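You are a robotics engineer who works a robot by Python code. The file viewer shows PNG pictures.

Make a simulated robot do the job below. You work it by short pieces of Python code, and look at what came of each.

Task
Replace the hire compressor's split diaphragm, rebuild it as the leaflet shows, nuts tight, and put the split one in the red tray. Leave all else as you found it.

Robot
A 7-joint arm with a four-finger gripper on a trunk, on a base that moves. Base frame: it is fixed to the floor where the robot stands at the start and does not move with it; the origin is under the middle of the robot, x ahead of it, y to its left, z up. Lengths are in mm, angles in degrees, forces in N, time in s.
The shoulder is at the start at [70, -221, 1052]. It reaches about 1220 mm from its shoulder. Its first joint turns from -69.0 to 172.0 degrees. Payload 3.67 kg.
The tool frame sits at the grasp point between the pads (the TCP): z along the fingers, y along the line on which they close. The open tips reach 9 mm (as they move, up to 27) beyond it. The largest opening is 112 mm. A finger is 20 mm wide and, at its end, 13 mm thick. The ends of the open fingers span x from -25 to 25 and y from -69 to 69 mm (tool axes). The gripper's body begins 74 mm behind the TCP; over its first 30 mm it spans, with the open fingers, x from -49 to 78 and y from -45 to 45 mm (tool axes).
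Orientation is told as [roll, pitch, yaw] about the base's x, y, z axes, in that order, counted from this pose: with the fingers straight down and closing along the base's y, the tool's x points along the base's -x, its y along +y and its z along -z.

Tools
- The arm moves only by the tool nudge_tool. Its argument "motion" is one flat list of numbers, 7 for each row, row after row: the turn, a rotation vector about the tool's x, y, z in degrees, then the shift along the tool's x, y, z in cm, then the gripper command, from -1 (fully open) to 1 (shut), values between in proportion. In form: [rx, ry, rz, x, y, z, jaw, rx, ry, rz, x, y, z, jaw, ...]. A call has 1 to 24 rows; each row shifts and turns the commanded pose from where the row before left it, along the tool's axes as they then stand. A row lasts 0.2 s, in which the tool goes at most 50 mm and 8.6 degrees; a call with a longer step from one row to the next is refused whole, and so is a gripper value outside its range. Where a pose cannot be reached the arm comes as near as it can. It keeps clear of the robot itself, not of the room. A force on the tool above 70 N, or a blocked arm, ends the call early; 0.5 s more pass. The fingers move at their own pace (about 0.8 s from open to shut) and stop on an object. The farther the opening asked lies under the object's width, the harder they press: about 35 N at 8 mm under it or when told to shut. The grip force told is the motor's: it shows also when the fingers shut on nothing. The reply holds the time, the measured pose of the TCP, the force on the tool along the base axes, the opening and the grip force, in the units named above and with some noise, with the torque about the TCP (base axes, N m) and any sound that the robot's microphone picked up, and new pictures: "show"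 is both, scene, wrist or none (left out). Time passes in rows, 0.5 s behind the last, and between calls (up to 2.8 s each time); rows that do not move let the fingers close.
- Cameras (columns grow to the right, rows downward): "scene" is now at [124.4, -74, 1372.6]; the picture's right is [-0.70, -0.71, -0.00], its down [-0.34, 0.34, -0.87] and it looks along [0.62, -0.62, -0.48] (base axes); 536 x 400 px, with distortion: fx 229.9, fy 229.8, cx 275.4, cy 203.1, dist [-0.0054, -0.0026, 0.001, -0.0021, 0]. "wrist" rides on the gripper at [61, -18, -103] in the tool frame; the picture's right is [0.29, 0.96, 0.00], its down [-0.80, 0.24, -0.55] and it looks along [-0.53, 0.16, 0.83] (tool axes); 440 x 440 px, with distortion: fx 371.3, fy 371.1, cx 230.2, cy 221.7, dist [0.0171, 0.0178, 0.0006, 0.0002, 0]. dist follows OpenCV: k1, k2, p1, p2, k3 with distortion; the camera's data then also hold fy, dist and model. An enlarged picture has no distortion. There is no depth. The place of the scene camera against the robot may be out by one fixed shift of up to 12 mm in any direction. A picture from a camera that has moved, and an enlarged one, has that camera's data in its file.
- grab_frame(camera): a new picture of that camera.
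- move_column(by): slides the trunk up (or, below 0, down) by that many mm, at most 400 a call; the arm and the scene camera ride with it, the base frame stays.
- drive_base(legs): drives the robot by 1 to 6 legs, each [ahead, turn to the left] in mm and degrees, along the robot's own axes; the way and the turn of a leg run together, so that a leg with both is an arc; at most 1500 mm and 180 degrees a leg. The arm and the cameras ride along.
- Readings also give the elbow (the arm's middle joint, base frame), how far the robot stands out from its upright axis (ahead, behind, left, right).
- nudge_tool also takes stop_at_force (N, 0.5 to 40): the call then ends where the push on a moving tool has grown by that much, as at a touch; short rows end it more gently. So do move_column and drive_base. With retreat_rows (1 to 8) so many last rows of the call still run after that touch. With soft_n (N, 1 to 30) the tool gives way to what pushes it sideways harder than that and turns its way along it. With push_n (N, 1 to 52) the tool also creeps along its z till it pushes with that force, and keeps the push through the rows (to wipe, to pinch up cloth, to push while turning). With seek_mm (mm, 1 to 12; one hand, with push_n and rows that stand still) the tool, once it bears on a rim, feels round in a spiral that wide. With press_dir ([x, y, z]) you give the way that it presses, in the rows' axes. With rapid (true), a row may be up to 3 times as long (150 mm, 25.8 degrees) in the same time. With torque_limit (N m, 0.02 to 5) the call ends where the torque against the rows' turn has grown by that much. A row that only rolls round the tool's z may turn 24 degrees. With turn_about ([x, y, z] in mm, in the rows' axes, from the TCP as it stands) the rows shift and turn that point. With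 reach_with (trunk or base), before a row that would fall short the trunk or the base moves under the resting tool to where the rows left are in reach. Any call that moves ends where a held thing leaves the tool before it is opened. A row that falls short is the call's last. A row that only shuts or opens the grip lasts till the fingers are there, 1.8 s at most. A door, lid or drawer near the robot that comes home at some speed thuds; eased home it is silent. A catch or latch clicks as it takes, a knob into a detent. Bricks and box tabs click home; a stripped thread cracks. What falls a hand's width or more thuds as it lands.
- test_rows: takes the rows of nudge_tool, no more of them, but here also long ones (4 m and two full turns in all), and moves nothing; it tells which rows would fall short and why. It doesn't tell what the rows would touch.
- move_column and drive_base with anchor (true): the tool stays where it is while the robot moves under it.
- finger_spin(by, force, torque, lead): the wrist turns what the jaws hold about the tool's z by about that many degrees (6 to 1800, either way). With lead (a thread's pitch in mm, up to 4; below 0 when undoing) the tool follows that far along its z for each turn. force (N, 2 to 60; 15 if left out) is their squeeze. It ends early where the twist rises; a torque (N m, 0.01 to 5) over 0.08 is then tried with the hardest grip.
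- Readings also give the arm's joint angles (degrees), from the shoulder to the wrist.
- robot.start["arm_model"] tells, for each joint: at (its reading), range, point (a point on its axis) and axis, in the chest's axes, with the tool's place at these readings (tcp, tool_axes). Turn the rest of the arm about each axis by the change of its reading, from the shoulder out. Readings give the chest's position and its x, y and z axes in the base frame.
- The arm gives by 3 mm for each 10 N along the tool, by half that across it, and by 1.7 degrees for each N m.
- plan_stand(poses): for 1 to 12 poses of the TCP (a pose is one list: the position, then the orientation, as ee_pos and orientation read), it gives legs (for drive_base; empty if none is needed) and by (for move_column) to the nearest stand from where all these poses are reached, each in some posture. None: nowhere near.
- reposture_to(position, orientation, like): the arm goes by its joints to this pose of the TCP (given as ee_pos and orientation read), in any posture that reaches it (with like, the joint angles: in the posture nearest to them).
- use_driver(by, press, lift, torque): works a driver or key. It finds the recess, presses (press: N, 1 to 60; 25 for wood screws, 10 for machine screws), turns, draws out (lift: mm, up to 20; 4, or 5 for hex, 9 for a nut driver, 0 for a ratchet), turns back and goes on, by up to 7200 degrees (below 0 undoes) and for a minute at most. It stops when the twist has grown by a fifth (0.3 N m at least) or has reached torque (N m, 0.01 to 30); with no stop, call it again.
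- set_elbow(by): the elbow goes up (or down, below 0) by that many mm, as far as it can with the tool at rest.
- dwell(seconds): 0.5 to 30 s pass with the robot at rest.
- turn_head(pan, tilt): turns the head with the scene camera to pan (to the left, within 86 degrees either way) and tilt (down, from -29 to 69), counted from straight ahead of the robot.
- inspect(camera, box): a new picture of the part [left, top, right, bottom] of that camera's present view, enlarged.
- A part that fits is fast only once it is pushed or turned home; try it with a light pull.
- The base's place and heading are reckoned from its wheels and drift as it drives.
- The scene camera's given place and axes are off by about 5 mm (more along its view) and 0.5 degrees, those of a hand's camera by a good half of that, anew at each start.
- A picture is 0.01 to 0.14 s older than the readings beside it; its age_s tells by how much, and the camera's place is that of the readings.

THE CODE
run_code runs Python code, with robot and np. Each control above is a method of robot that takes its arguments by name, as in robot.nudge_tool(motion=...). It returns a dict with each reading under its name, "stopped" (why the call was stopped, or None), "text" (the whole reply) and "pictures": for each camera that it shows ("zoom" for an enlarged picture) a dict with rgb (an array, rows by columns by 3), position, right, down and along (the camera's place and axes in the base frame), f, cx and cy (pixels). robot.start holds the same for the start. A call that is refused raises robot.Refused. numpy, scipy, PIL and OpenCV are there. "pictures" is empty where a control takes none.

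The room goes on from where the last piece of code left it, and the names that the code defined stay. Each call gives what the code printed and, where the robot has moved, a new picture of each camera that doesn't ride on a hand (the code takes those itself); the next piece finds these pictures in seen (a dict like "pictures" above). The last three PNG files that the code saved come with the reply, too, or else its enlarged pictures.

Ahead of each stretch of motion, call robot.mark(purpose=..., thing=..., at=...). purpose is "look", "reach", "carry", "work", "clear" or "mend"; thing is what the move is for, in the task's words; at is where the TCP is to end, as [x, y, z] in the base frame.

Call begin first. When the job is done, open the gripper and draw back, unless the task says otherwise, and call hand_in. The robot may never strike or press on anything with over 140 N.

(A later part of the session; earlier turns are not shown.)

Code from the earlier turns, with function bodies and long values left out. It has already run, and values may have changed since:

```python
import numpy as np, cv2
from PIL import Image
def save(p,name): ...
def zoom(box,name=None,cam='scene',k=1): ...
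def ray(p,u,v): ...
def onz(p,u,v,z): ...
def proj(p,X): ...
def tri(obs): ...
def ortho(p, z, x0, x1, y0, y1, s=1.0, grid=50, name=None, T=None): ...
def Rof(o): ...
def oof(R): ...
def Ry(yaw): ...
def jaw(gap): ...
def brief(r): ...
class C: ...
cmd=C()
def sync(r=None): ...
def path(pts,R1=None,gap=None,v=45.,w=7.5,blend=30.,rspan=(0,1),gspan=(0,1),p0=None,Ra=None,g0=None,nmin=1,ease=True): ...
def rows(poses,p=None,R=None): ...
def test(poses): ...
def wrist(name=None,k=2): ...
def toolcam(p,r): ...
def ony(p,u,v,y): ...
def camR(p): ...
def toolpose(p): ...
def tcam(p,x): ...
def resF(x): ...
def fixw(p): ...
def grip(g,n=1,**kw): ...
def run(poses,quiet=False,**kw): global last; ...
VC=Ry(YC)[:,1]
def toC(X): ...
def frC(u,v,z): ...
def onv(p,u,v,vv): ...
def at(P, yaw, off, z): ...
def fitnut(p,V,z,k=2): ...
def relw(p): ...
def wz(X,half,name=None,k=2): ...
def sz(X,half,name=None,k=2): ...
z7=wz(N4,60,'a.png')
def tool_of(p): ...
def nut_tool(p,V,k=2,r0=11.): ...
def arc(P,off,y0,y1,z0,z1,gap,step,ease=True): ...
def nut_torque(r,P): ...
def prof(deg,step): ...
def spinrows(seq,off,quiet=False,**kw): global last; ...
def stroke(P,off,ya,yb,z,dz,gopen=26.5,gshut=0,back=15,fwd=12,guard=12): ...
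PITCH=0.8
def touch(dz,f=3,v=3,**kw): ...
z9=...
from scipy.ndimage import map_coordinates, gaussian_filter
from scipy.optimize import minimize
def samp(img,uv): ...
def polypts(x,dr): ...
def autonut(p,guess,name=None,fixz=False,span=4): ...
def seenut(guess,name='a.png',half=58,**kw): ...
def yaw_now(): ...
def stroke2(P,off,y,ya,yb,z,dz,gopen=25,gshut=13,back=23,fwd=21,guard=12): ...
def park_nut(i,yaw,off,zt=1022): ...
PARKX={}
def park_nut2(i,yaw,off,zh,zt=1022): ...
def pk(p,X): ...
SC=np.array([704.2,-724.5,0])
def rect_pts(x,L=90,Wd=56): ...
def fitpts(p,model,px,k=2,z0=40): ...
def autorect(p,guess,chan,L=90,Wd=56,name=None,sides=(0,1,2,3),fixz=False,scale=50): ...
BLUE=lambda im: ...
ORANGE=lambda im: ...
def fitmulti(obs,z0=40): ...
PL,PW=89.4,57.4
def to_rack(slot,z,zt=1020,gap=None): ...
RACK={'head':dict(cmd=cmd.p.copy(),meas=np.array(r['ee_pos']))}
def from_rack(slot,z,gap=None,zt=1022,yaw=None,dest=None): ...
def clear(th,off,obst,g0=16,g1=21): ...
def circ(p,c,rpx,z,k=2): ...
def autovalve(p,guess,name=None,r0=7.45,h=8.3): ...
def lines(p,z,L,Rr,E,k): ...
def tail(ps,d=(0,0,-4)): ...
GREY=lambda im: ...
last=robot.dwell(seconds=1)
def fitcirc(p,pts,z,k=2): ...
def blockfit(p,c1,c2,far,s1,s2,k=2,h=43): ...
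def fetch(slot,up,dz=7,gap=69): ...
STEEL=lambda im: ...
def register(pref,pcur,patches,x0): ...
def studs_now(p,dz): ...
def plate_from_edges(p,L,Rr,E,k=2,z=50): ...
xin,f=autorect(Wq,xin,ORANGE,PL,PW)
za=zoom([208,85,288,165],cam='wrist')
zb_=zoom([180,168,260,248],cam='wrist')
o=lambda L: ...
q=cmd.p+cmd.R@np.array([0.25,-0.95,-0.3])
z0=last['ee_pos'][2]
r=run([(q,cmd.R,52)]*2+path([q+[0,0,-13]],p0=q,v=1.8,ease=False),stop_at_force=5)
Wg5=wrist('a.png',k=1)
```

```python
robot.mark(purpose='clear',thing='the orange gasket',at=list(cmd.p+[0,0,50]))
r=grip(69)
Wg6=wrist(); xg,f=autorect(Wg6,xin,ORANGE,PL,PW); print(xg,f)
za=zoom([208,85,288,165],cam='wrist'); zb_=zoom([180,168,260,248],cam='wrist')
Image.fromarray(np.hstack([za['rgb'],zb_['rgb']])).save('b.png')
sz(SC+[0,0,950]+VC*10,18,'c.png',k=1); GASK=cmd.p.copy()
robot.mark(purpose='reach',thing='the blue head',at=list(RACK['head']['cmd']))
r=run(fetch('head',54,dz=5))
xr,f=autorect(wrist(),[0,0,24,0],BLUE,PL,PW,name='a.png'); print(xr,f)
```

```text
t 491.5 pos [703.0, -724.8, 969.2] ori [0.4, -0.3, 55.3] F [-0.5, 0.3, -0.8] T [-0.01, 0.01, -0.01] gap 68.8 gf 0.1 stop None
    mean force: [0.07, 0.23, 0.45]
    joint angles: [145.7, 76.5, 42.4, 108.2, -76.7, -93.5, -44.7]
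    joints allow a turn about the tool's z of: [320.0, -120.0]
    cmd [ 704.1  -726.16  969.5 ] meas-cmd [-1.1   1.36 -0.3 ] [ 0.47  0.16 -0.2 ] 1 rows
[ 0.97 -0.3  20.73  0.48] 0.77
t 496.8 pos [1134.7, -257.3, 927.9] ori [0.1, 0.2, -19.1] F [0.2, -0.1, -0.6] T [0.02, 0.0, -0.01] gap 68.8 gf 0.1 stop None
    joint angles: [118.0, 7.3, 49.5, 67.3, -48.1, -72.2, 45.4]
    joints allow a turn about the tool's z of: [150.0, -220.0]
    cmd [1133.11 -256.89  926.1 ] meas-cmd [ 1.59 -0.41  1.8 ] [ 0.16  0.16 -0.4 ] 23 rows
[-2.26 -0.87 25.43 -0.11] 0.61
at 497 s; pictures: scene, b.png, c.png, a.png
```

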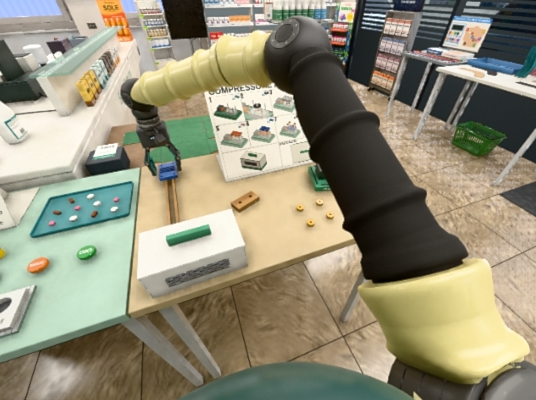

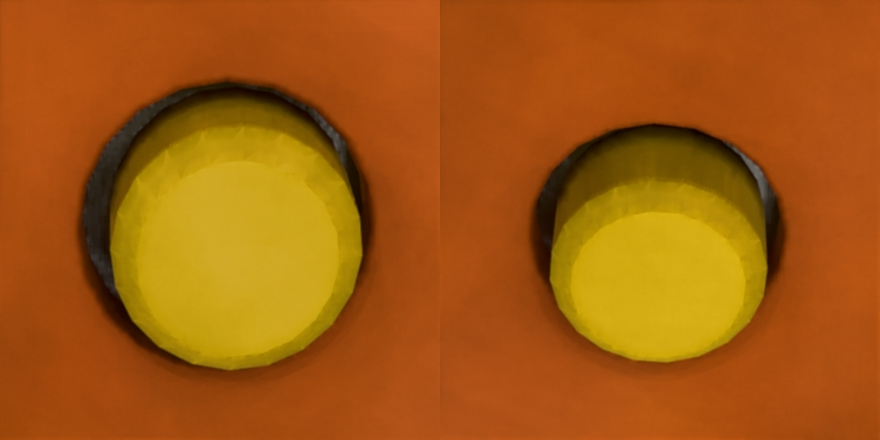

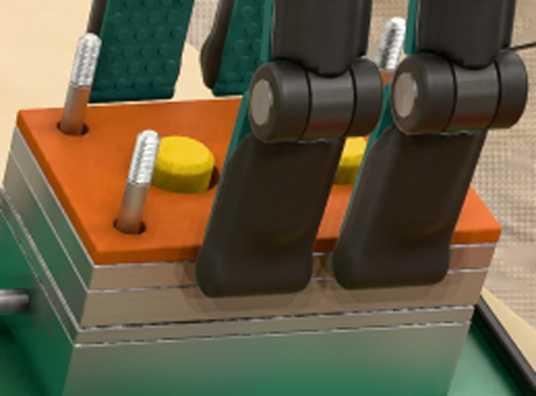

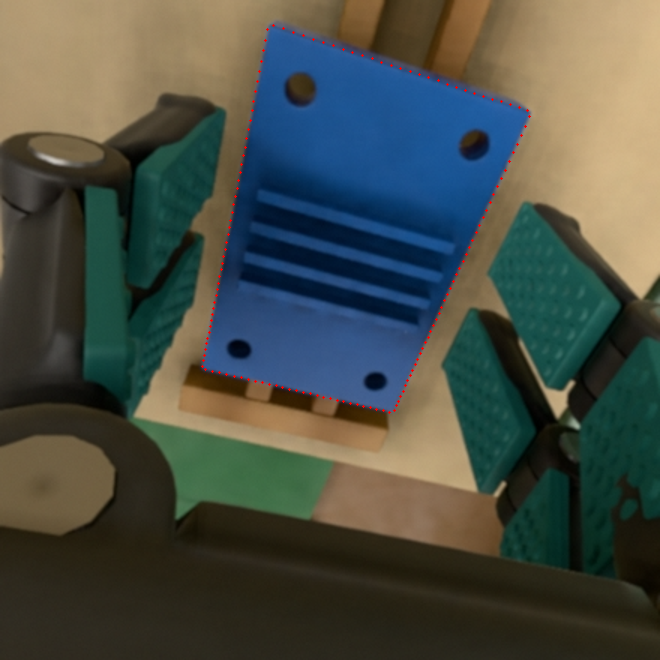

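```python
q=cmd.p+cmd.R@np.array([-1.8,-0.5,8.6])
r=run(path([q],gap=63,v=3.5))
xr,f=autorect(wrist(),[0,0,17,0],BLUE,PL,PW); print(xr,f)
assert f>.45 and np.abs(xr[:2]).max()<2 and 14.5<xr[2]<19
q=cmd.p+cmd.R@np.array([0,(xr[1]+.3)*.7,0])
r=run([(q,cmd.R,50)]*4); assert abs(r['finger_gap']-58)<.7
xin,f=autorect(wrist(),[0,0,17,0],BLUE,PL,PW); print(xin,f)
D=np.array([704.1,-726.0,0])-Ry(55.3)[:,0]*(xin[0]-1.0)
robot.mark(purpose='carry',thing='the blue head, onto the studs',at=list(D+[0,0,978]))
ps=from_rack('head',1016,dest=D,zt=1026,yaw=55.6)[:-1]; print(len(ps))
ps+=path([D+[0,0,1006]],p0=ps[-1][0],Ra=ps[-1][1],R1=Ry(55.6),v=6,ease=False)
r=run(ps)
Wq=wrist('a.png'); s,c=studs_now(Wq,-3); print(s,c); xin,f=autorect(Wq,xin,BLUE,PL,PW); print(xin,f)
```

```text
t 498.7 pos [1137.4, -258.8, 917.4] ori [0.1, 0.2, -19.1] F [-0.5, 0.3, 0.3] T [0.01, 0.01, -0.02] gap 62.9 gf 0.1 stop None
    joint angles: [117.4, 7.2, 49.1, 67.0, -48.1, -71.6, 45.2]
    joints allow a turn about the tool's z of: [150.0, -220.0]
    cmd [1134.66 -257.94  917.5 ] meas-cmd [ 2.74 -0.86 -0.1 ] [ 0.16  0.16 -0.4 ] 4 rows
[ 0.58 -0.13 15.18 -0.13] 0.57
t 499.9 pos [1137.0, -258.7, 917.6] ori [0.2, 0.2, -19.1] F [0.1, 0.1, 0.7] T [0.01, -0.04, -0.02] gap 57.9 gf 35.0 stop None
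    mean force: [0.17, 0.0, 0.41]
    joint angles: [117.0, 7.6, 50.0, 67.1, -48.9, -72.0, 45.5]
    joints allow a turn about the tool's z of: [150.0, -220.0]
    cmd [1134.7  -257.82  917.5 ] meas-cmd [ 2.3  -0.88  0.1 ] [ 0.25  0.12 -0.4 ] 4 rows
[ 0.6  -0.22 15.27 -0.11] 0.55
18
t 505.3 pos [703.3, -725.2, 1005.4] ori [0.0, -0.1, 55.2] F [-0.1, -0.1, -1.6] T [0.02, 0.01, 0.01] gap 57.9 gf 34.5 stop None
    joint angles: [146.6, 75.9, 44.8, 107.2, -75.4, -96.4, -44.6]
    joints allow a turn about the tool's z of: [220.0, -120.0]
    cmd [ 703.87 -726.33 1006.  ] meas-cmd [-0.57  1.13 -0.6 ] [ 0.08 -0.06 -0.4 ] 22 rows
[-0.55  0.35 33.67  0.25] [1.   0.99 1.   0.99 1.   1.  ]
[ 1.2  -0.27 15.07  0.03] 0.53
at 505 s; pictures: scene, a.png
```

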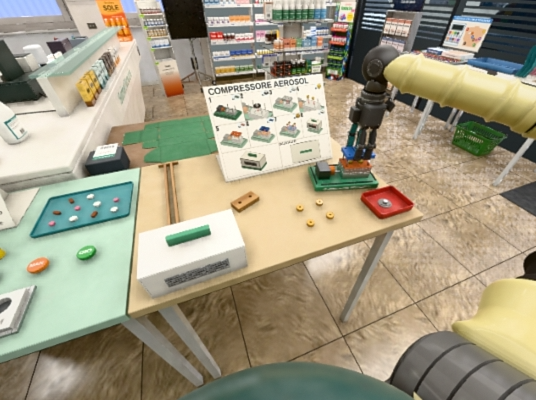

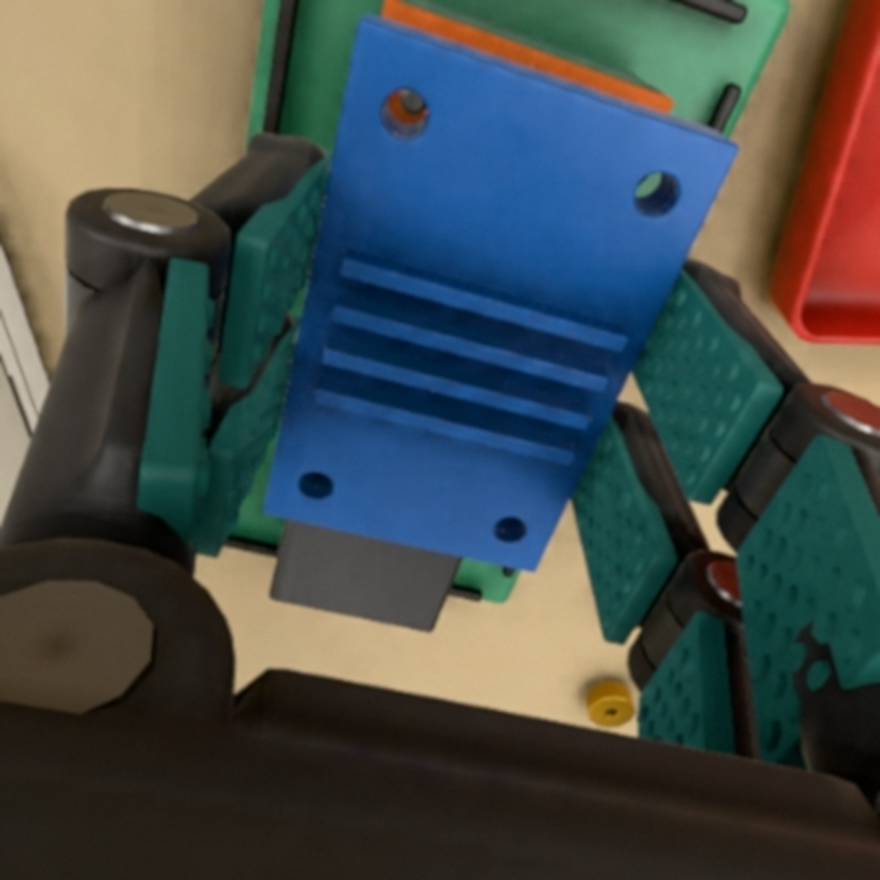

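```python
xh,e=fitpts(Wq,[(35,-20),(35,20),(-35,-20),(-35,20)],[(404,112),(657,193),(315,485),(510,529)],z0=15); print(xh,e)
q=cmd.p+cmd.R@np.array([-0.9,0.3,4.5])
r=run(path([q],Ry(55.4),v=2),stop_at_force=4)
Wq=wrist(); s,c=studs_now(Wq,-8); print(s,c)
za=zoom([178,31,228,81],'a.png',cam='wrist')
```

```text
[ 0.54 -0.07 15.57 -0.16] 0.57
t 506.5 pos [704.4, -723.3, 1000.5] ori [0.0, -0.1, 55.2] F [-0.6, 0.0, -0.7] T [0.02, -0.01, 0.01] gap 57.9 gf 35.2 stop None
    joint angles: [146.3, 75.9, 44.6, 107.5, -75.6, -95.9, -44.4]
    joints allow a turn about the tool's z of: [220.0, -120.0]
    cmd [ 704.14 -725.41 1001.5 ] meas-cmd [ 0.26  2.11 -1.  ] [ 0.08 -0.06 -0.2 ] 4 rows
[ 1.2   0.05 29.01  0.2 ] [0.99 0.99 0.99 0.99 1.   0.99]
at 507 s; pictures: scene, a.png
```

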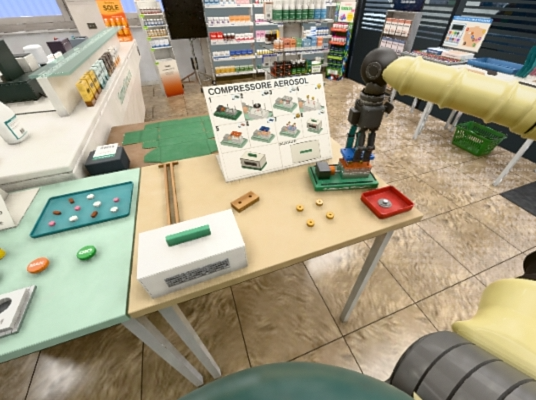

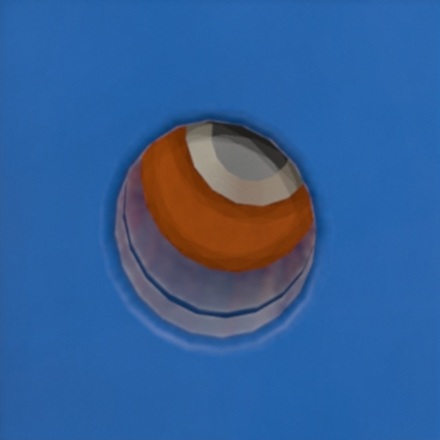

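```python
q=cmd.p+cmd.R@np.array([1.0,0.15,0.7]); z0=last['ee_pos'][2]
ps=[(q,cmd.R,50)]+path([q+[0,0,-6]],p0=q,v=2,ease=False)+path([q+[0,0,-15]],p0=q+[0,0,-6],v=4.5,ease=False)+path([q+[0,0,-29]],p0=q+[0,0,-15],v=2,ease=False)
r=run(ps,stop_at_force=7); print('down',z0-r['ee_pos'][2])
Wh5=wrist('a.png',k=1); sz(SC+[0,0,953]+VC*10,18,'b.png');
```

```text
t 509.8 pos [702.1, -724.1, 977.0] ori [0.0, -0.1, 55.3] F [-0.6, -0.4, -0.8] T [-0.03, 0.05, 0.03] gap 57.9 gf 34.8 stop stopped in row 14: the force on the tool changed by as much as was asked; the commanded pose now lies on the row's line, as far along as the tool got
    joint angles: [145.5, 76.6, 43.4, 108.4, -76.9, -94.1, -44.3]
    joints allow a turn about the tool's z of: [320.0, -120.0]
    stopped in row 14: the force on the tool changed by as much as was asked; the commanded pose now lies on the row's line, as far along as the tool got
    cmd [ 703.44 -726.15  977.  ] meas-cmd [-1.34  2.05  0.  ] [ 0.08 -0.06 -0.1 ] 14 rows
down 23.5
at 510 s; pictures: scene, a.png, b.png
```

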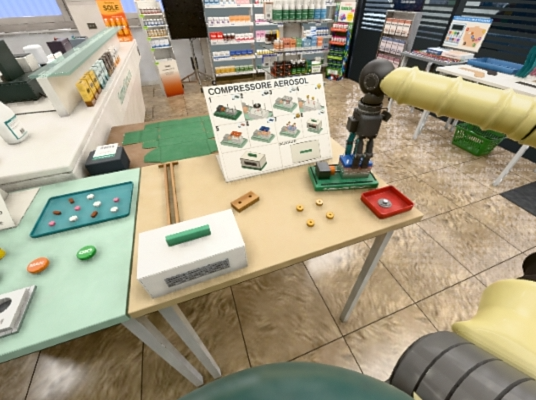

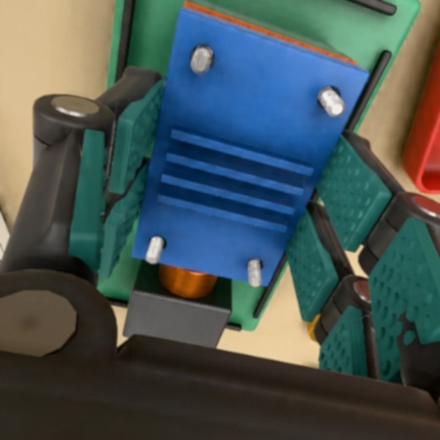

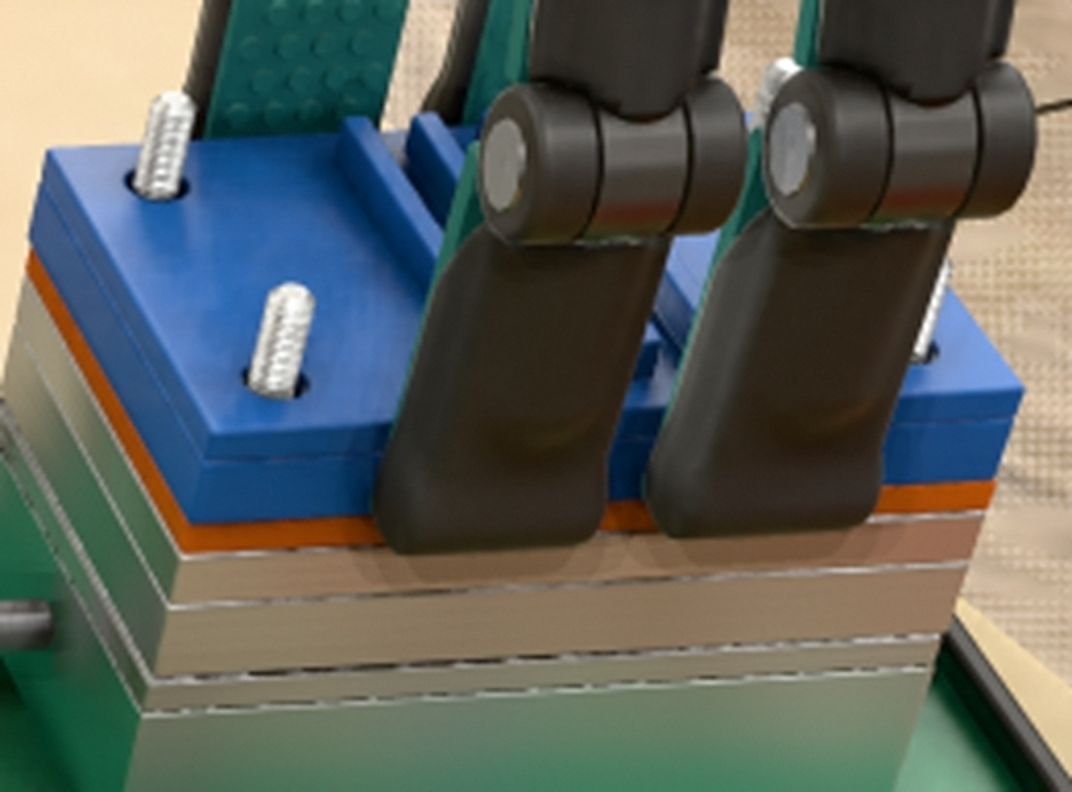

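```python
robot.mark(purpose='clear',thing='the blue head',at=list(cmd.p+[0,0,45]))
r=grip(69)
Wh6=wrist('b.png'); HEADp=(cmd.p.copy(),cmd.R.copy(),np.array(r['ee_pos']),r['orientation'])
print(autorect(Wh6,xin,BLUE,PL,PW))
zh3=zoom([175,20,375,130],cam='wrist'); zh4=zoom([130,215,290,310],cam='wrist')
Image.fromarray(np.hstack([zh3['rgb'],zh4['rgb']])).resize((1320,660),Image.BICUBIC).save('c.png')
P1=PARKX[1][0]; print(PARKX)
robot.mark(purpose='reach',thing='a nut for the front left stud',at=[P1[0],P1[1],912])
r=run(tail(path([cmd.p+[0,0,48],[P1[0],P1[1],1000],[P1[0],P1[1],927]],Ry(100),gap=30,blend=[16,45],rspan=(.15,.9),gspan=(.2,.6))))
x=seenut([0,0,32],half=54)
```

```text
t 510.6 pos [702.3, -724.7, 977.2] ori [0.1, -0.1, 55.2] F [-1.0, -1.3, 0.0] T [0.0, -0.01, -0.01] gap 69.0 gf 0.0 stop None
    mean force: [0.08, -0.16, 0.35]
    joint angles: [145.5, 76.6, 43.3, 108.3, -76.9, -94.1, -44.3]
    joints allow a turn about the tool's z of: [320.0, -120.0]
    cmd [ 703.44 -726.15  977.  ] meas-cmd [-1.14  1.45  0.2 ] [ 0.14  0.03 -0.2 ] 1 rows
(array([ 1.15, -0.19, 14.68,  0.02]), np.float64(0.64))
{1: (array([ 690.32, -546.85,  890.59]), array([-0.25, -0.25, 21.01, 17.85]), array([ 688.3, -546.2,  911.9])), 3: (array([ 651.15, -464.33,  891.59]), array([16.66,  0.42, 19.61, 14.02]), array([ 661. , -452.8,  909.9])), 2: (array([ 629.82, -525.34,  888.66]), array([-1.67, -0.12, 21.64, 14.56]), array([ 630.5, -526.8,  910.4]))}
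t 513.4 pos [690.4, -544.5, 922.7] ori [0.3, -0.3, 99.5] F [0.0, -1.0, -0.3] T [0.01, 0.0, -0.01] gap 29.5 gf 0.1 stop None
    joint angles: [139.9, 70.9, 45.5, 126.8, -75.7, -84.5, -66.8]
    joints allow a turn about the tool's z of: [240.0, -100.0]
    cmd [ 690.32 -546.85  923.  ] meas-cmd [ 0.08  2.35 -0.3 ] [ 0.24  0.35 -0.5 ] 13 rows
nut in hand [-0.53  2.91 32.26 18.13] 0.39
at 513 s; pictures: scene, b.png, c.png, a.png
```

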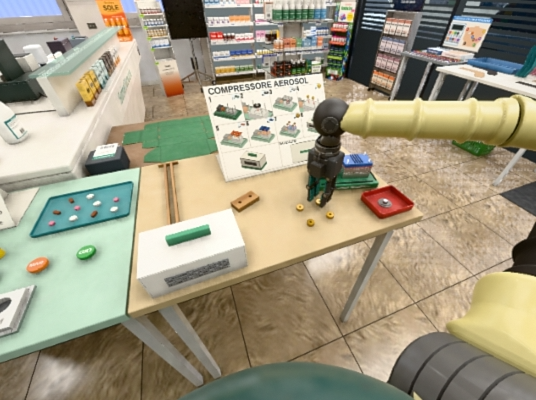

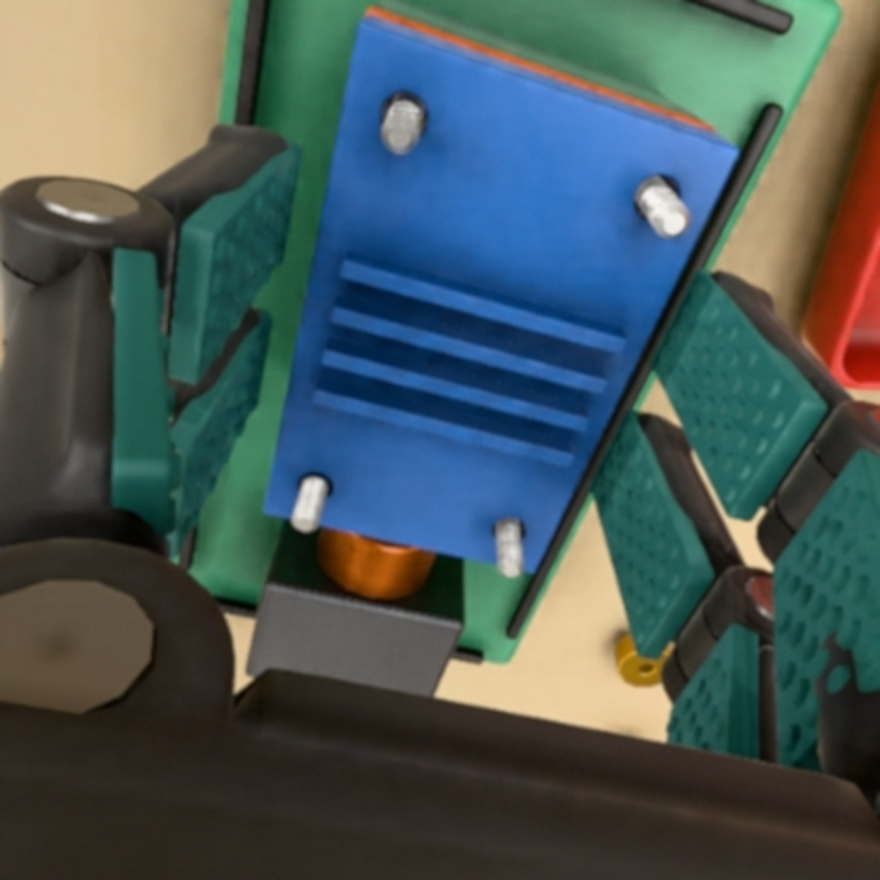

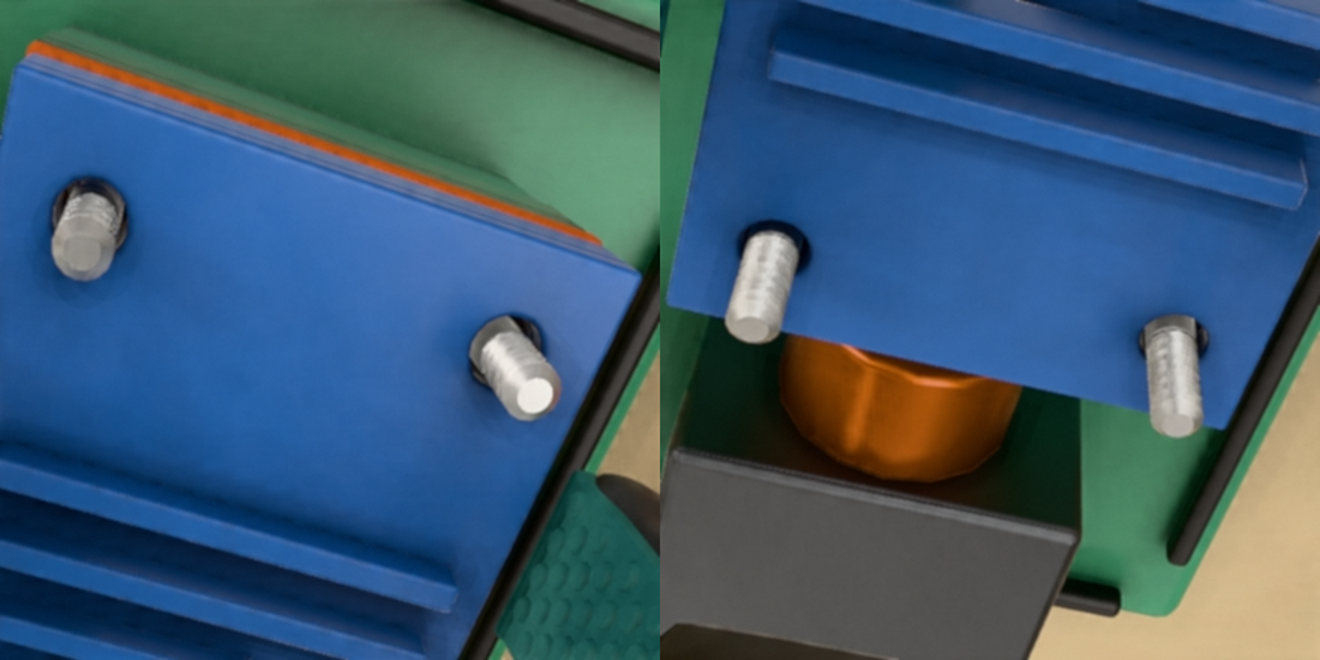

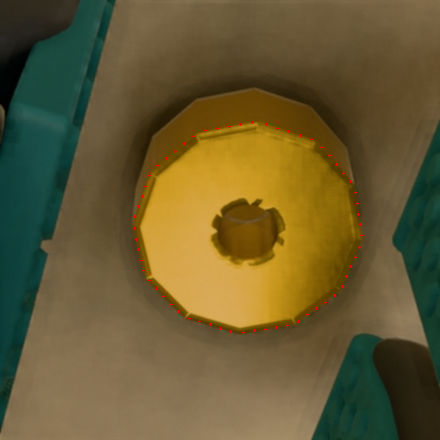

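```python
k=2/1.5
xs,e=fitmulti([(zh3,(35,-20),(82*k,253*k)),(zh3,(35,20),(534*k,396*k)),(zh4,(-35,-20),(93*k,329*k)),(zh4,(-35,20),(515*k,425*k))],z0=5); print('studs',xs,e)
print('holes',fitmulti([(zh3,(35,-20),(89*k,217*k)),(zh3,(35,20),(506*k,351*k)),(zh4,(-35,-20),(114*k,247*k)),(zh4,(-35,20),(514*k,339*k))],z0=15))
Rm=Ry(55.2); SP={i:HEADp[2]+Rm@rect_pts(xs)(np.array([m],float))[0] for i,m in {1:(-35,20),2:(35,20),3:(35,-20),4:(-35,-20)}.items()}; print(SP)
q=cmd.p+cmd.R@np.array([-0.4,2.6,11.2])
r=run(path([q],Ry(97),gap=26,v=4))
x=seenut([0,0,21],name=None); assert np.abs(x[:2]).max()<2.2 and 19<x[2]<23.5
q=cmd.p+cmd.R@np.array([x[0]*.7,x[1]*.7,0])
r=run([(q,cmd.R,13)]*3); assert abs(r['finger_gap']-18.8)<.7
xin=seenut([0,0,21],name=None)
S=SP[1]+[0.5,-1.2,0]
robot.mark(purpose='carry',thing='the nut, onto the front left stud',at=[S[0],S[1],998])
r=run(tail(path([cmd.p+[0,0,125],[S[0],S[1],1036],[S[0],S[1],1015]],Ry(160),blend=[60,16],rspan=(.1,.9))))
Wn=wrist('a.png'); sz([S[0],S[1],975],16,'b.png');
```

```text
studs [-0.64  0.24  4.74  0.19] 0.54
holes (array([ 0.04,  0.05, 16.05, -0.06]), np.float64(0.39))
{1: array([ 706.15, -683.89,  972.46]), 2: array([ 666.01, -741.24,  972.46]), 3: array([ 698.78, -764.18,  972.46]), 4: array([ 738.92, -706.83,  972.46])}
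t 514.6 pos [688.5, -544.5, 913.2] ori [0.1, -0.2, 97.0] F [-1.1, -0.3, -0.8] T [0.05, -0.01, 0.01] gap 26.8 gf 0.0 stop None
    joint angles: [139.7, 71.5, 44.7, 127.6, -77.1, -83.7, -63.8]
    joints allow a turn about the tool's z of: [340.0, -110.0]
    cmd [ 687.69 -546.91  911.8 ] meas-cmd [0.81 2.41 1.4 ] [0.19 0.12 0.  ] 5 rows
nut in hand [ 0.14 -0.22 21.08 13.05] 0.41
t 515.7 pos [688.5, -544.4, 912.2] ori [0.1, -0.3, 97.0] F [-0.3, 0.2, -0.7] T [0.03, 0.0, -0.03] gap 18.8 gf 20.4 stop None
    mean force: [-0.03, 0.01, 0.04]
    joint angles: [139.6, 71.4, 44.7, 127.5, -77.0, -83.6, -63.8]
    joints allow a turn about the tool's z of: [340.0, -110.0]
    cmd [ 687.85 -546.98  911.8 ] meas-cmd [0.65 2.58 0.4 ] [0.29 0.14 0.  ] 3 rows
nut in hand [-0.1   0.09 20.2  18.15] 0.32
t 519.2 pos [706.7, -683.4, 1011.0] ori [-0.3, -0.1, 159.8] F [-0.4, -0.3, -1.5] T [0.02, -0.02, 0.03] gap 18.8 gf 20.2 stop None
    joint angles: [141.5, 75.5, 51.7, 110.8, -74.6, -97.1, -143.9]
    joints allow a turn about the tool's z of: [320.0, -30.0]
    cmd [ 706.65 -685.09 1011.  ] meas-cmd [0.05 1.69 0.  ] [ 0.32 -0.01 -0.2 ] 16 rows
at 519 s; pictures: scene, a.png, b.png
```

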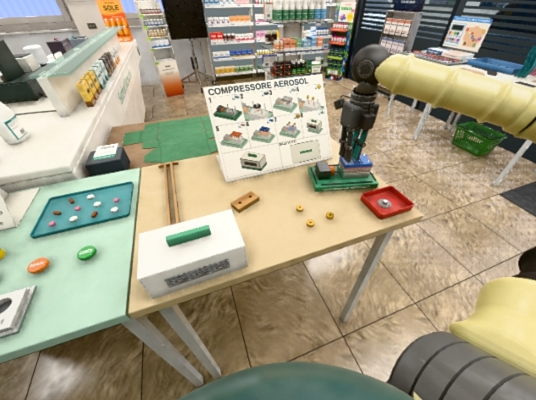

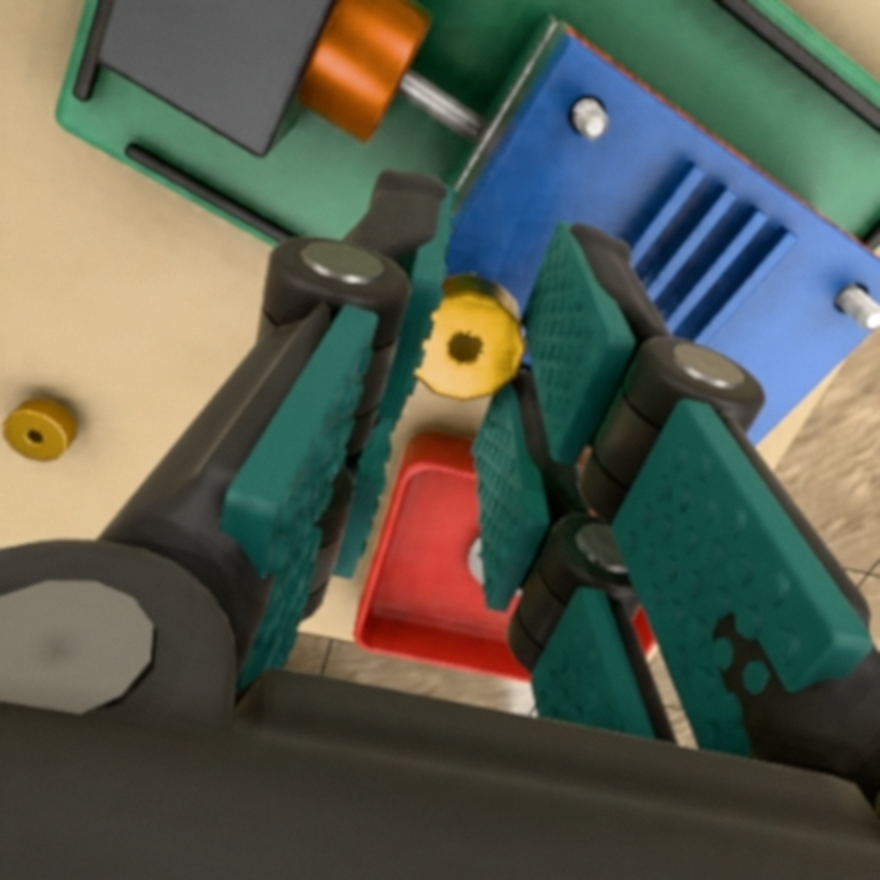

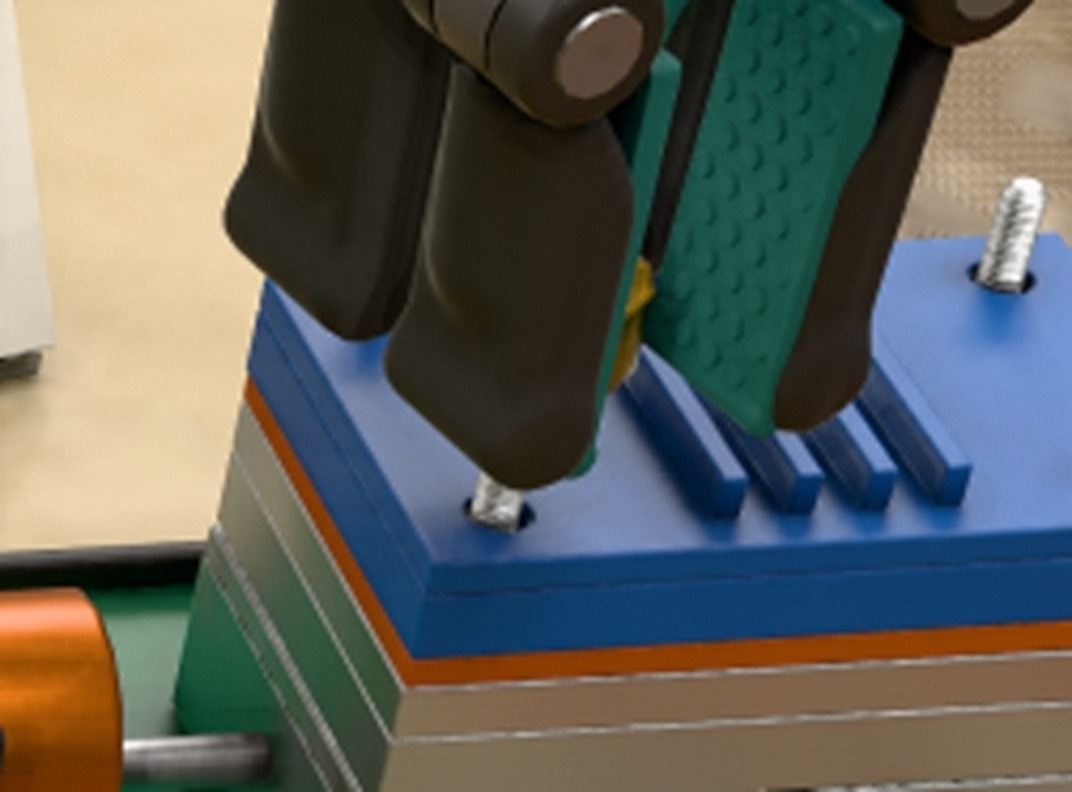

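```python
T=tool_of(Wn)
for z in (37,38.5,40):
    s4,s3=onz(T,594/2,124/2,z)[:2],onz(T,873/2,317/2,z)[:2]; u=(s3-s4)/np.linalg.norm(s3-s4); v=np.array([-u[1],u[0]]); print(z,np.linalg.norm(s3-s4),s4+40*v)
print(Ry(159.8).T@(SP[1]-np.array(last['ee_pos'])))
```

```text
37 68.58454313462528 [0.46 1.07]
38.5 69.3330920266576 [0.26 1.38]
40 70.08164091868993 [0.06 1.69]
[-0.34  0.65 38.54]
at 519 s; pictures: none, as the robot has not moved
```

```python
q=cmd.p+cmd.R@np.array([0.15,0.9,2.0]); z0=last['ee_pos'][2]
r=run([(q,cmd.R,13)]+path([q+[0,0,-17]],p0=q,v=2,ease=False),stop_at_force=4); print('down',z0-r['ee_pos'][2])
x=seenut([0,0,21])
```

```text
t 521.5 pos [705.1, -683.4, 996.9] ori [-0.3, 0.0, 159.8] F [1.0, -1.4, -1.4] T [-0.07, -0.04, 0.01] gap 18.8 gf 20.4 stop stopped in row 9: the force on the tool changed by as much as was asked; the commanded pose now lies on the row's line, as far along as the tool got
    joint angles: [141.0, 75.9, 51.0, 111.4, -75.5, -96.1, -143.9]
    joints allow a turn about the tool's z of: [320.0, -20.0]
    stopped in row 9: the force on the tool changed by as much as was asked; the commanded pose now lies on the row's line, as far along as the tool got
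    cmd [ 706.49 -685.99  996.9 ] meas-cmd [-1.39  2.59  0.  ] [ 0.28 -0.1  -0.2 ] 10 rows
down 14.100000000000023
nut in hand [-0.27  0.04 20.77 14.12] 0.44
at 521 s; pictures: scene, a.png
```

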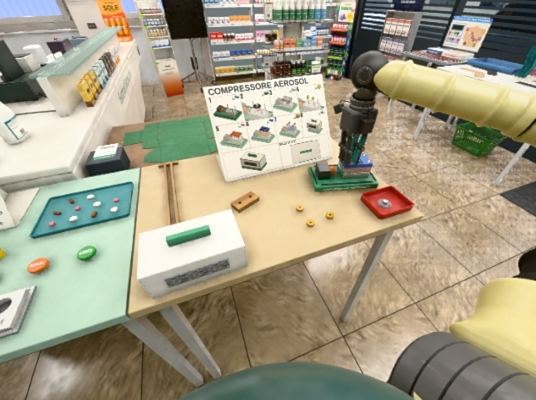

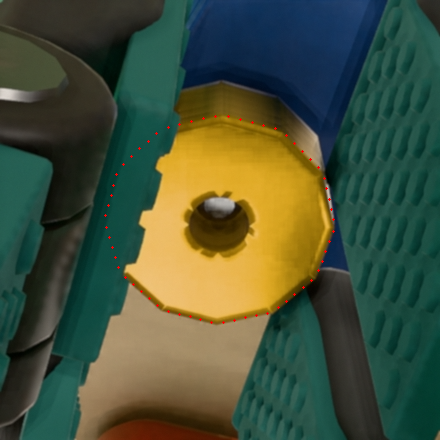

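```python
robot.mark(purpose='work',thing='screw on the front left nut',at=list(cmd.p+[0,0,-3.3]))
P=cmd.p+np.array([0.1,-0.15,0]); ZS=cmd.p[2]-1.0
ps=[(*at(P,160,0,ZS),13)]+arc(P,0,160,130,ZS,ZS-.07,13,8,False)+arc(P,0,130,-170,ZS-.07,ZS-.73,13,20,False)
r=run(ps,rapid=True,torque_limit=0.25); turned=330
def studdepth(name='a.png',off=0):
    p=wz(cmd.p+cmd.R@np.array([off,0,21.]),38,name,k=1); return p
studdepth();
```

```text
t 527.0 pos [706.5, -683.7, 996.1] ori [-0.2, -0.1, -170.4] F [0.2, -5.3, -1.9] T [0.0, -0.06, 0.01] gap 18.8 gf 20.4 stop None
    joint angles: [169.1, 48.5, 1.8, 111.3, -53.5, -67.1, 172.5]
    joints allow a turn about the tool's z of: [80.0, -350.0]
    cmd [ 706.59 -686.14  995.17] meas-cmd [-0.09  2.44  0.93] [ 0.18  0.13 -0.4 ] 20 rows
at 527 s; pictures: scene, a.png
```

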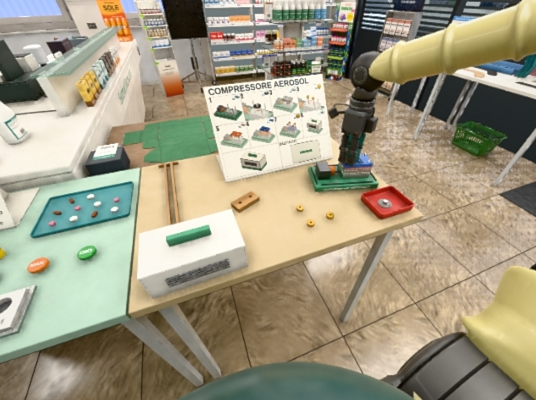

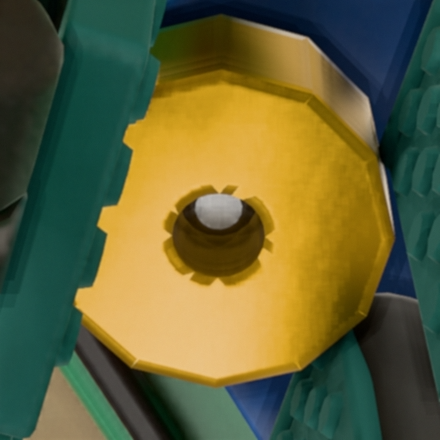

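```python
def stroke3(P,off,y,ya,yb,z,gopen,gshut,back,fwd,tl=0.15):
    ps=[(cmd.p.copy(),cmd.R.copy(),gopen)]+arc(P,off,y,ya,cmd.p[2],z,gopen,back)
    r=run(ps,quiet=True,rapid=True,stop_at_force=12)
    if r['stopped']: return r
    f0=r['contact_force']
    ps=[(cmd.p.copy(),cmd.R.copy(),gshut)]+arc(P,off,ya,yb,z,z+PITCH*(yb-ya)/360,gshut,fwd)
    r=run(ps,quiet=True,rapid=True,torque_limit=tl)
    print('t',r['t'],'F0',f0,'F',r['contact_force'],'Tz',round(nut_torque(r,P),2),'gap',r['finger_gap'],'z',round(cmd.p[2],1),r['ee_pos'],r['orientation'][2],r['joint angles'][6])
    return r
P=P+[0,-0.3,0]; y=-170; ZS=ZS+.3
for i in range(3):
    r=stroke3(P,0,y,160,-140,ZS-PITCH*turned/360,25,13,23,20); y=-140
    if r['stopped']: break
    turned+=300; P=P+np.r_[0.04*np.array(r['contact_force'][:2]),0]
print(turned); studdepth();
```

```text
t 536.0 F0 [-0.8, 0.5, -0.8] F [0.8, 3.0, 1.3] Tz 0.02 gap 18.4 z 994.8 [706.2, -684.8, 996.7] -140.4 154.0
t 544.0 F0 [-0.9, -1.4, 0.8] F [-2.4, 4.7, 0.5] Tz 0.0 gap 18.8 z 994.1 [707.4, -684.8, 995.4] -140.4 153.9
t 553.0 F0 [-1.2, 0.3, 0.0] F [-1.4, 1.9, 0.7] Tz 0.02 gap 18.4 z 993.5 [706.2, -685.3, 996.4] -140.7 154.2
1230
at 553 s; pictures: scene, a.png
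```

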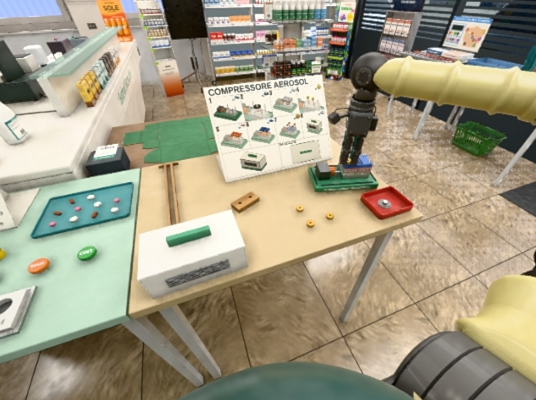

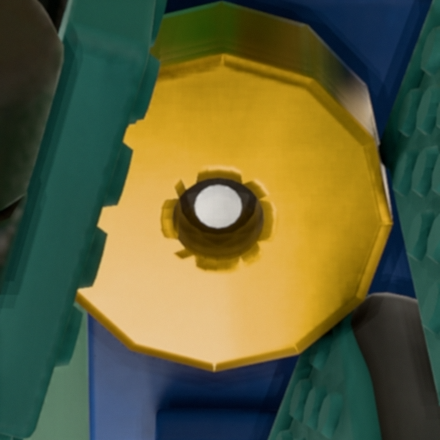

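```python
ZS-=1.4
r=stroke3(P,0,-140,160,-140,ZS-PITCH*turned/360,25,0,23,8.5,tl=0.12)
print(r['text']); studdepth();
```

```text
t 561.7 pos [705.9, -684.0, 994.4] ori [0.1, -0.2, 27.8] F [1.0, -1.3, -1.4] T [-0.04, -0.01, 0.0] gap 18.3 gf 35.1 stop stopped in row 19: the torque grew by the amount asked; the commanded pose is now the measured one
    joint angles: [149.6, 73.9, 40.1, 111.6, -73.8, -92.6, -12.7]
    joints allow a turn about the tool's z of: [280.0, -160.0]
    stopped in row 19: the torque grew by the amount asked; the commanded pose is now the measured one
t 561.7 F0 [0.4, 0.1, 0.2] F [1.0, -1.3, -1.4] Tz -0.0 gap 18.3 z 994.4 [705.9, -684.0, 994.4] 27.8 -12.7
t: 561.7
ee_pos: [705.9, -684.0, 994.4]
orientation: [0.1, -0.2, 27.8]
contact_force: [1.0, -1.3, -1.4]
wrist_torque: [-0.04, -0.01, 0.0]
finger_gap: 18.3
gripper_force: 35.1
joint angles: [149.6, 73.9, 40.1, 111.6, -73.8, -92.6, -12.7]
elbow: [231.6, -774.7, 1181.9]
joints allow a turn about the tool's z of: [280.0, -160.0]
trunk travel left (down, up): [-501.0, 339.0]
robot x, y, heading: [266.9, -36.7, -16.4]
stands out: [660.0, 280.0, 300.0, 806.0]
chest position: [262.0, -38.2, 1054.1]
chest axes: [[0.9596, -0.2815, -0.0004], [0.2815, 0.9596, 0.0009], [0.0001, -0.001, 1.0]]
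head pan, tilt: [-24.0, 42.0]
stopped in row 19: the torque grew by the amount asked; the commanded pose is now the measured one
at 562 s; pictures: scene, a.png
```

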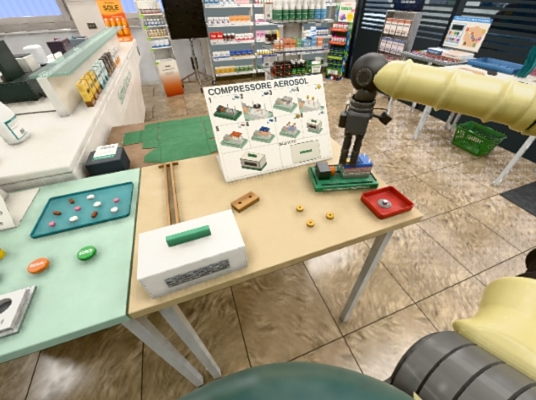

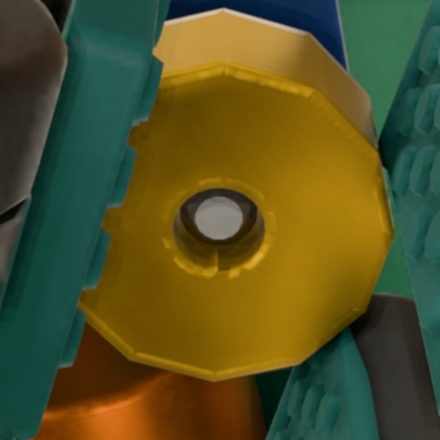

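```python
def nudge_turn(P,off,deg,step,tl,gshut=0):
    y=yaw_now(); z=cmd.p[2]
    ps=arc(P,off,y,y-deg,z,z,gshut,step,False); ps+=[ps[-1]]*2
    r=run(ps,quiet=True,torque_limit=tl)
    print('yaw',r['orientation'][2],'cmd',round(yaw_now(),1),'F',r.get('mean force',r['contact_force']),'T',r['wrist_torque'],'Tz',round(nut_torque(r,P),3),'gap',r['finger_gap'],[l for l in r['text'].split('\n') if 'sound' in l or 'heard' in l])
    return r
P=cmd.p.copy()
r=nudge_turn(P,0,6,2,0.3)
studdepth();
```

```text
yaw 21.8 cmd 21.8 F [1.26, -1.82, 0.17] T [-0.04, 0.02, 0.03] Tz 0.03 gap 18.3 []
at 563 s; pictures: scene, a.png
```

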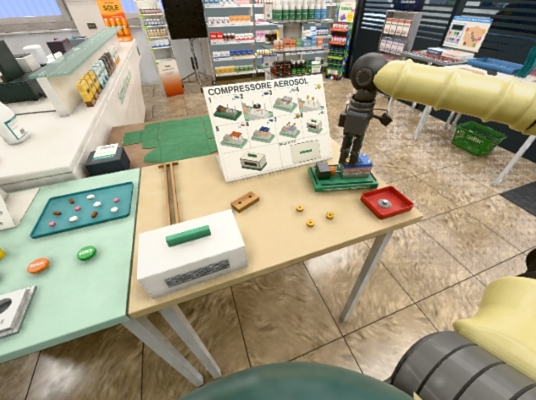

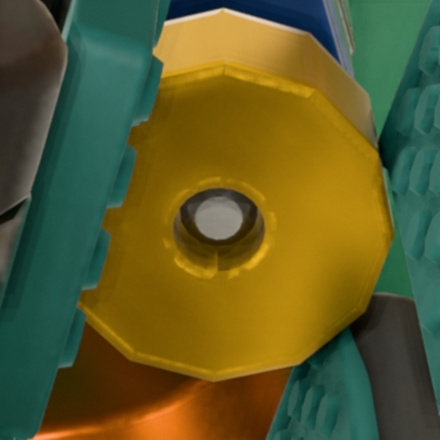

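```python
r=nudge_turn(P,0,88,4,0.2)
studdepth();
```

```text
yaw -66.1 cmd -66.2 F [0.53, -2.43, 0.37] T [0.03, -0.09, 0.05] Tz 0.05 gap 18.3 []
at 569 s; pictures: scene, a.png
```

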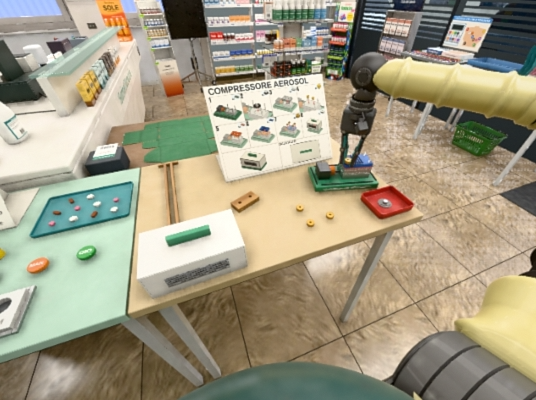

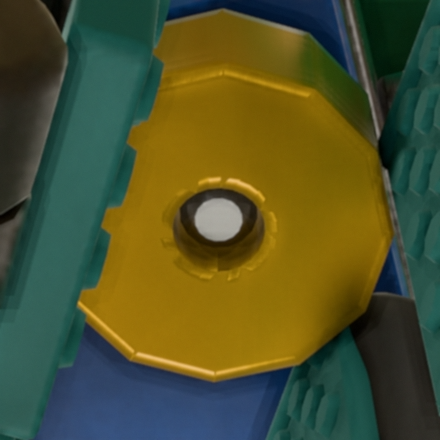

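```python
r=nudge_turn(P,0,66,3,0.15)
studdepth();
```

```text
t 570.1 pos [705.9, -683.9, 994.3] ori [0.2, -0.1, -72.3] F [3.5, 2.0, -0.1] T [-0.01, 0.01, -0.14] gap 18.3 gf 34.8 stop stopped in row 3: the torque grew by the amount asked; the commanded pose is now the measured one
    joint angles: [154.6, 71.9, 33.5, 111.7, -72.5, -90.2, 86.8]
    joints allow a turn about the tool's z of: [180.0, -260.0]
    stopped in row 3: the torque grew by the amount asked; the commanded pose is now the measured one
yaw -72.3 cmd -72.3 F [3.5, 2.0, -0.1] T [-0.01, 0.01, -0.14] Tz -0.14 gap 18.3 []
at 570 s; pictures: scene, a.png
```

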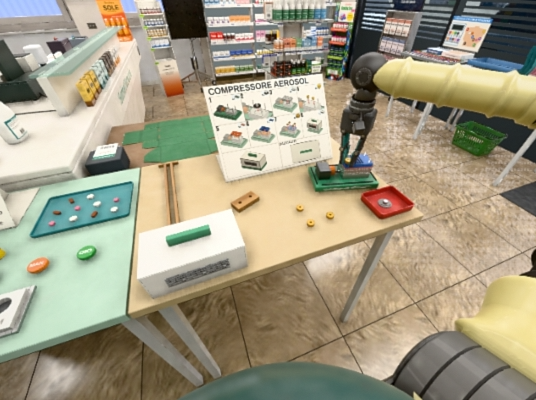

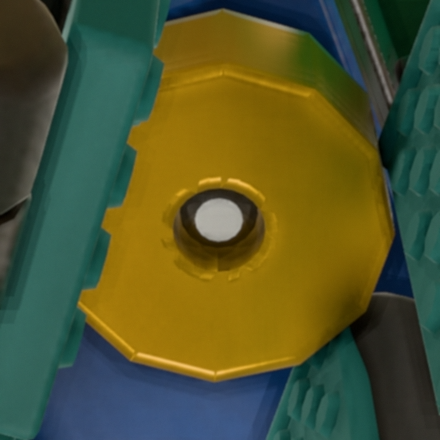

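```python
def tipdepth(p,guess,show=False):
    """depth of the stud's end under the nut's top, from the nut's outline and the bright end face"""
    x,f=autonut(p,guess,span=2.4); q=tool_of(p); g=gaussian_filter(p['rgb'].astype(float),(.6,.6,0))
    L=g.min(2)[...,None]; a=np.linspace(0,2*np.pi,40,endpoint=False); n=np.c_[np.cos(a),np.sin(a)]
    def ring(c,r_,z): return np.c_[c+n*r_,np.full(40,z)]
    def sc(y): return -(samp(L,proj(q,ring(y[:2],1.42,x[2])))-samp(L,proj(q,ring(y[:2],1.6,x[2])))).mean()
    d=(q['position'][:2]-x[:2]); sl=np.linalg.norm(d)/(x[2]-q['position'][2]); d/=np.linalg.norm(d)
    s=min((minimize(sc,x[:2]+d*t,method='Nelder-Mead',options=dict(initial_simplex=x[:2]+d*t+np.array([[0,0],[.15,0],[0,.15]]),xatol=.003)) for t in (.3,.6,1.0,1.4)),key=lambda s:s.fun)
    e=s.x-x[:2]; return round(e@d/sl,2),round(e@[-d[1],d[0]],2),x,f,round(-s.fun)
print(tipdepth(z7,[17.3,0,21])); print(tipdepth(z9,[-3,-1.4,38.3]))
pn=wz(cmd.p+cmd.R@np.array([0,0,21.]),45); print(tipdepth(pn,[0,0,21.5]))
def crop(p,X,mm=4.2,n=400):
    q=tool_of(p); t=np.linspace(-mm,mm,n); d=q['position'][:2]-np.array(X[:2]); d/=np.linalg.norm(d); e=np.array([-d[1],d[0]])
    A,B=np.meshgrid(t,t,indexing='ij'); P=np.c_[np.array(X[:2])-A.ravel()[:,None]*d+B.ravel()[:,None]*e,np.full(n*n,X[2])]
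    uv=proj(q,P).reshape(n,n,2).astype(np.float32); print('slope',np.linalg.norm(q['position'][:2]-X[:2])/(X[2]-q['position'][2])); return cv2.remap(p['rgb'],uv[...,0],uv[...,1],cv2.INTER_CUBIC)
Image.fromarray(np.hstack([crop(z7,np.array([17.3,.3,20.7])),crop(z9,np.array([-3.2,-1.37,38.4])),crop(pn,np.array([-.3,0,21.3]))])).save('a.png')
```

```text
(np.float64(1.25), np.float64(0.0), array([17.21,  0.24, 20.97, 14.92]), np.float64(0.81), 74)
(np.float64(1.3), np.float64(-0.01), array([-3.27, -1.37, 38.7 ,  0.18]), np.float64(0.77), 53)
(np.float64(1.24), np.float64(-0.01), array([-0.21, -0.03, 20.14, 15.14]), np.float64(0.51), 94)
slope 0.3587939543810817
slope 0.4489102483245541
slope 0.4920822525819018
at 570 s; pictures: a.png
```

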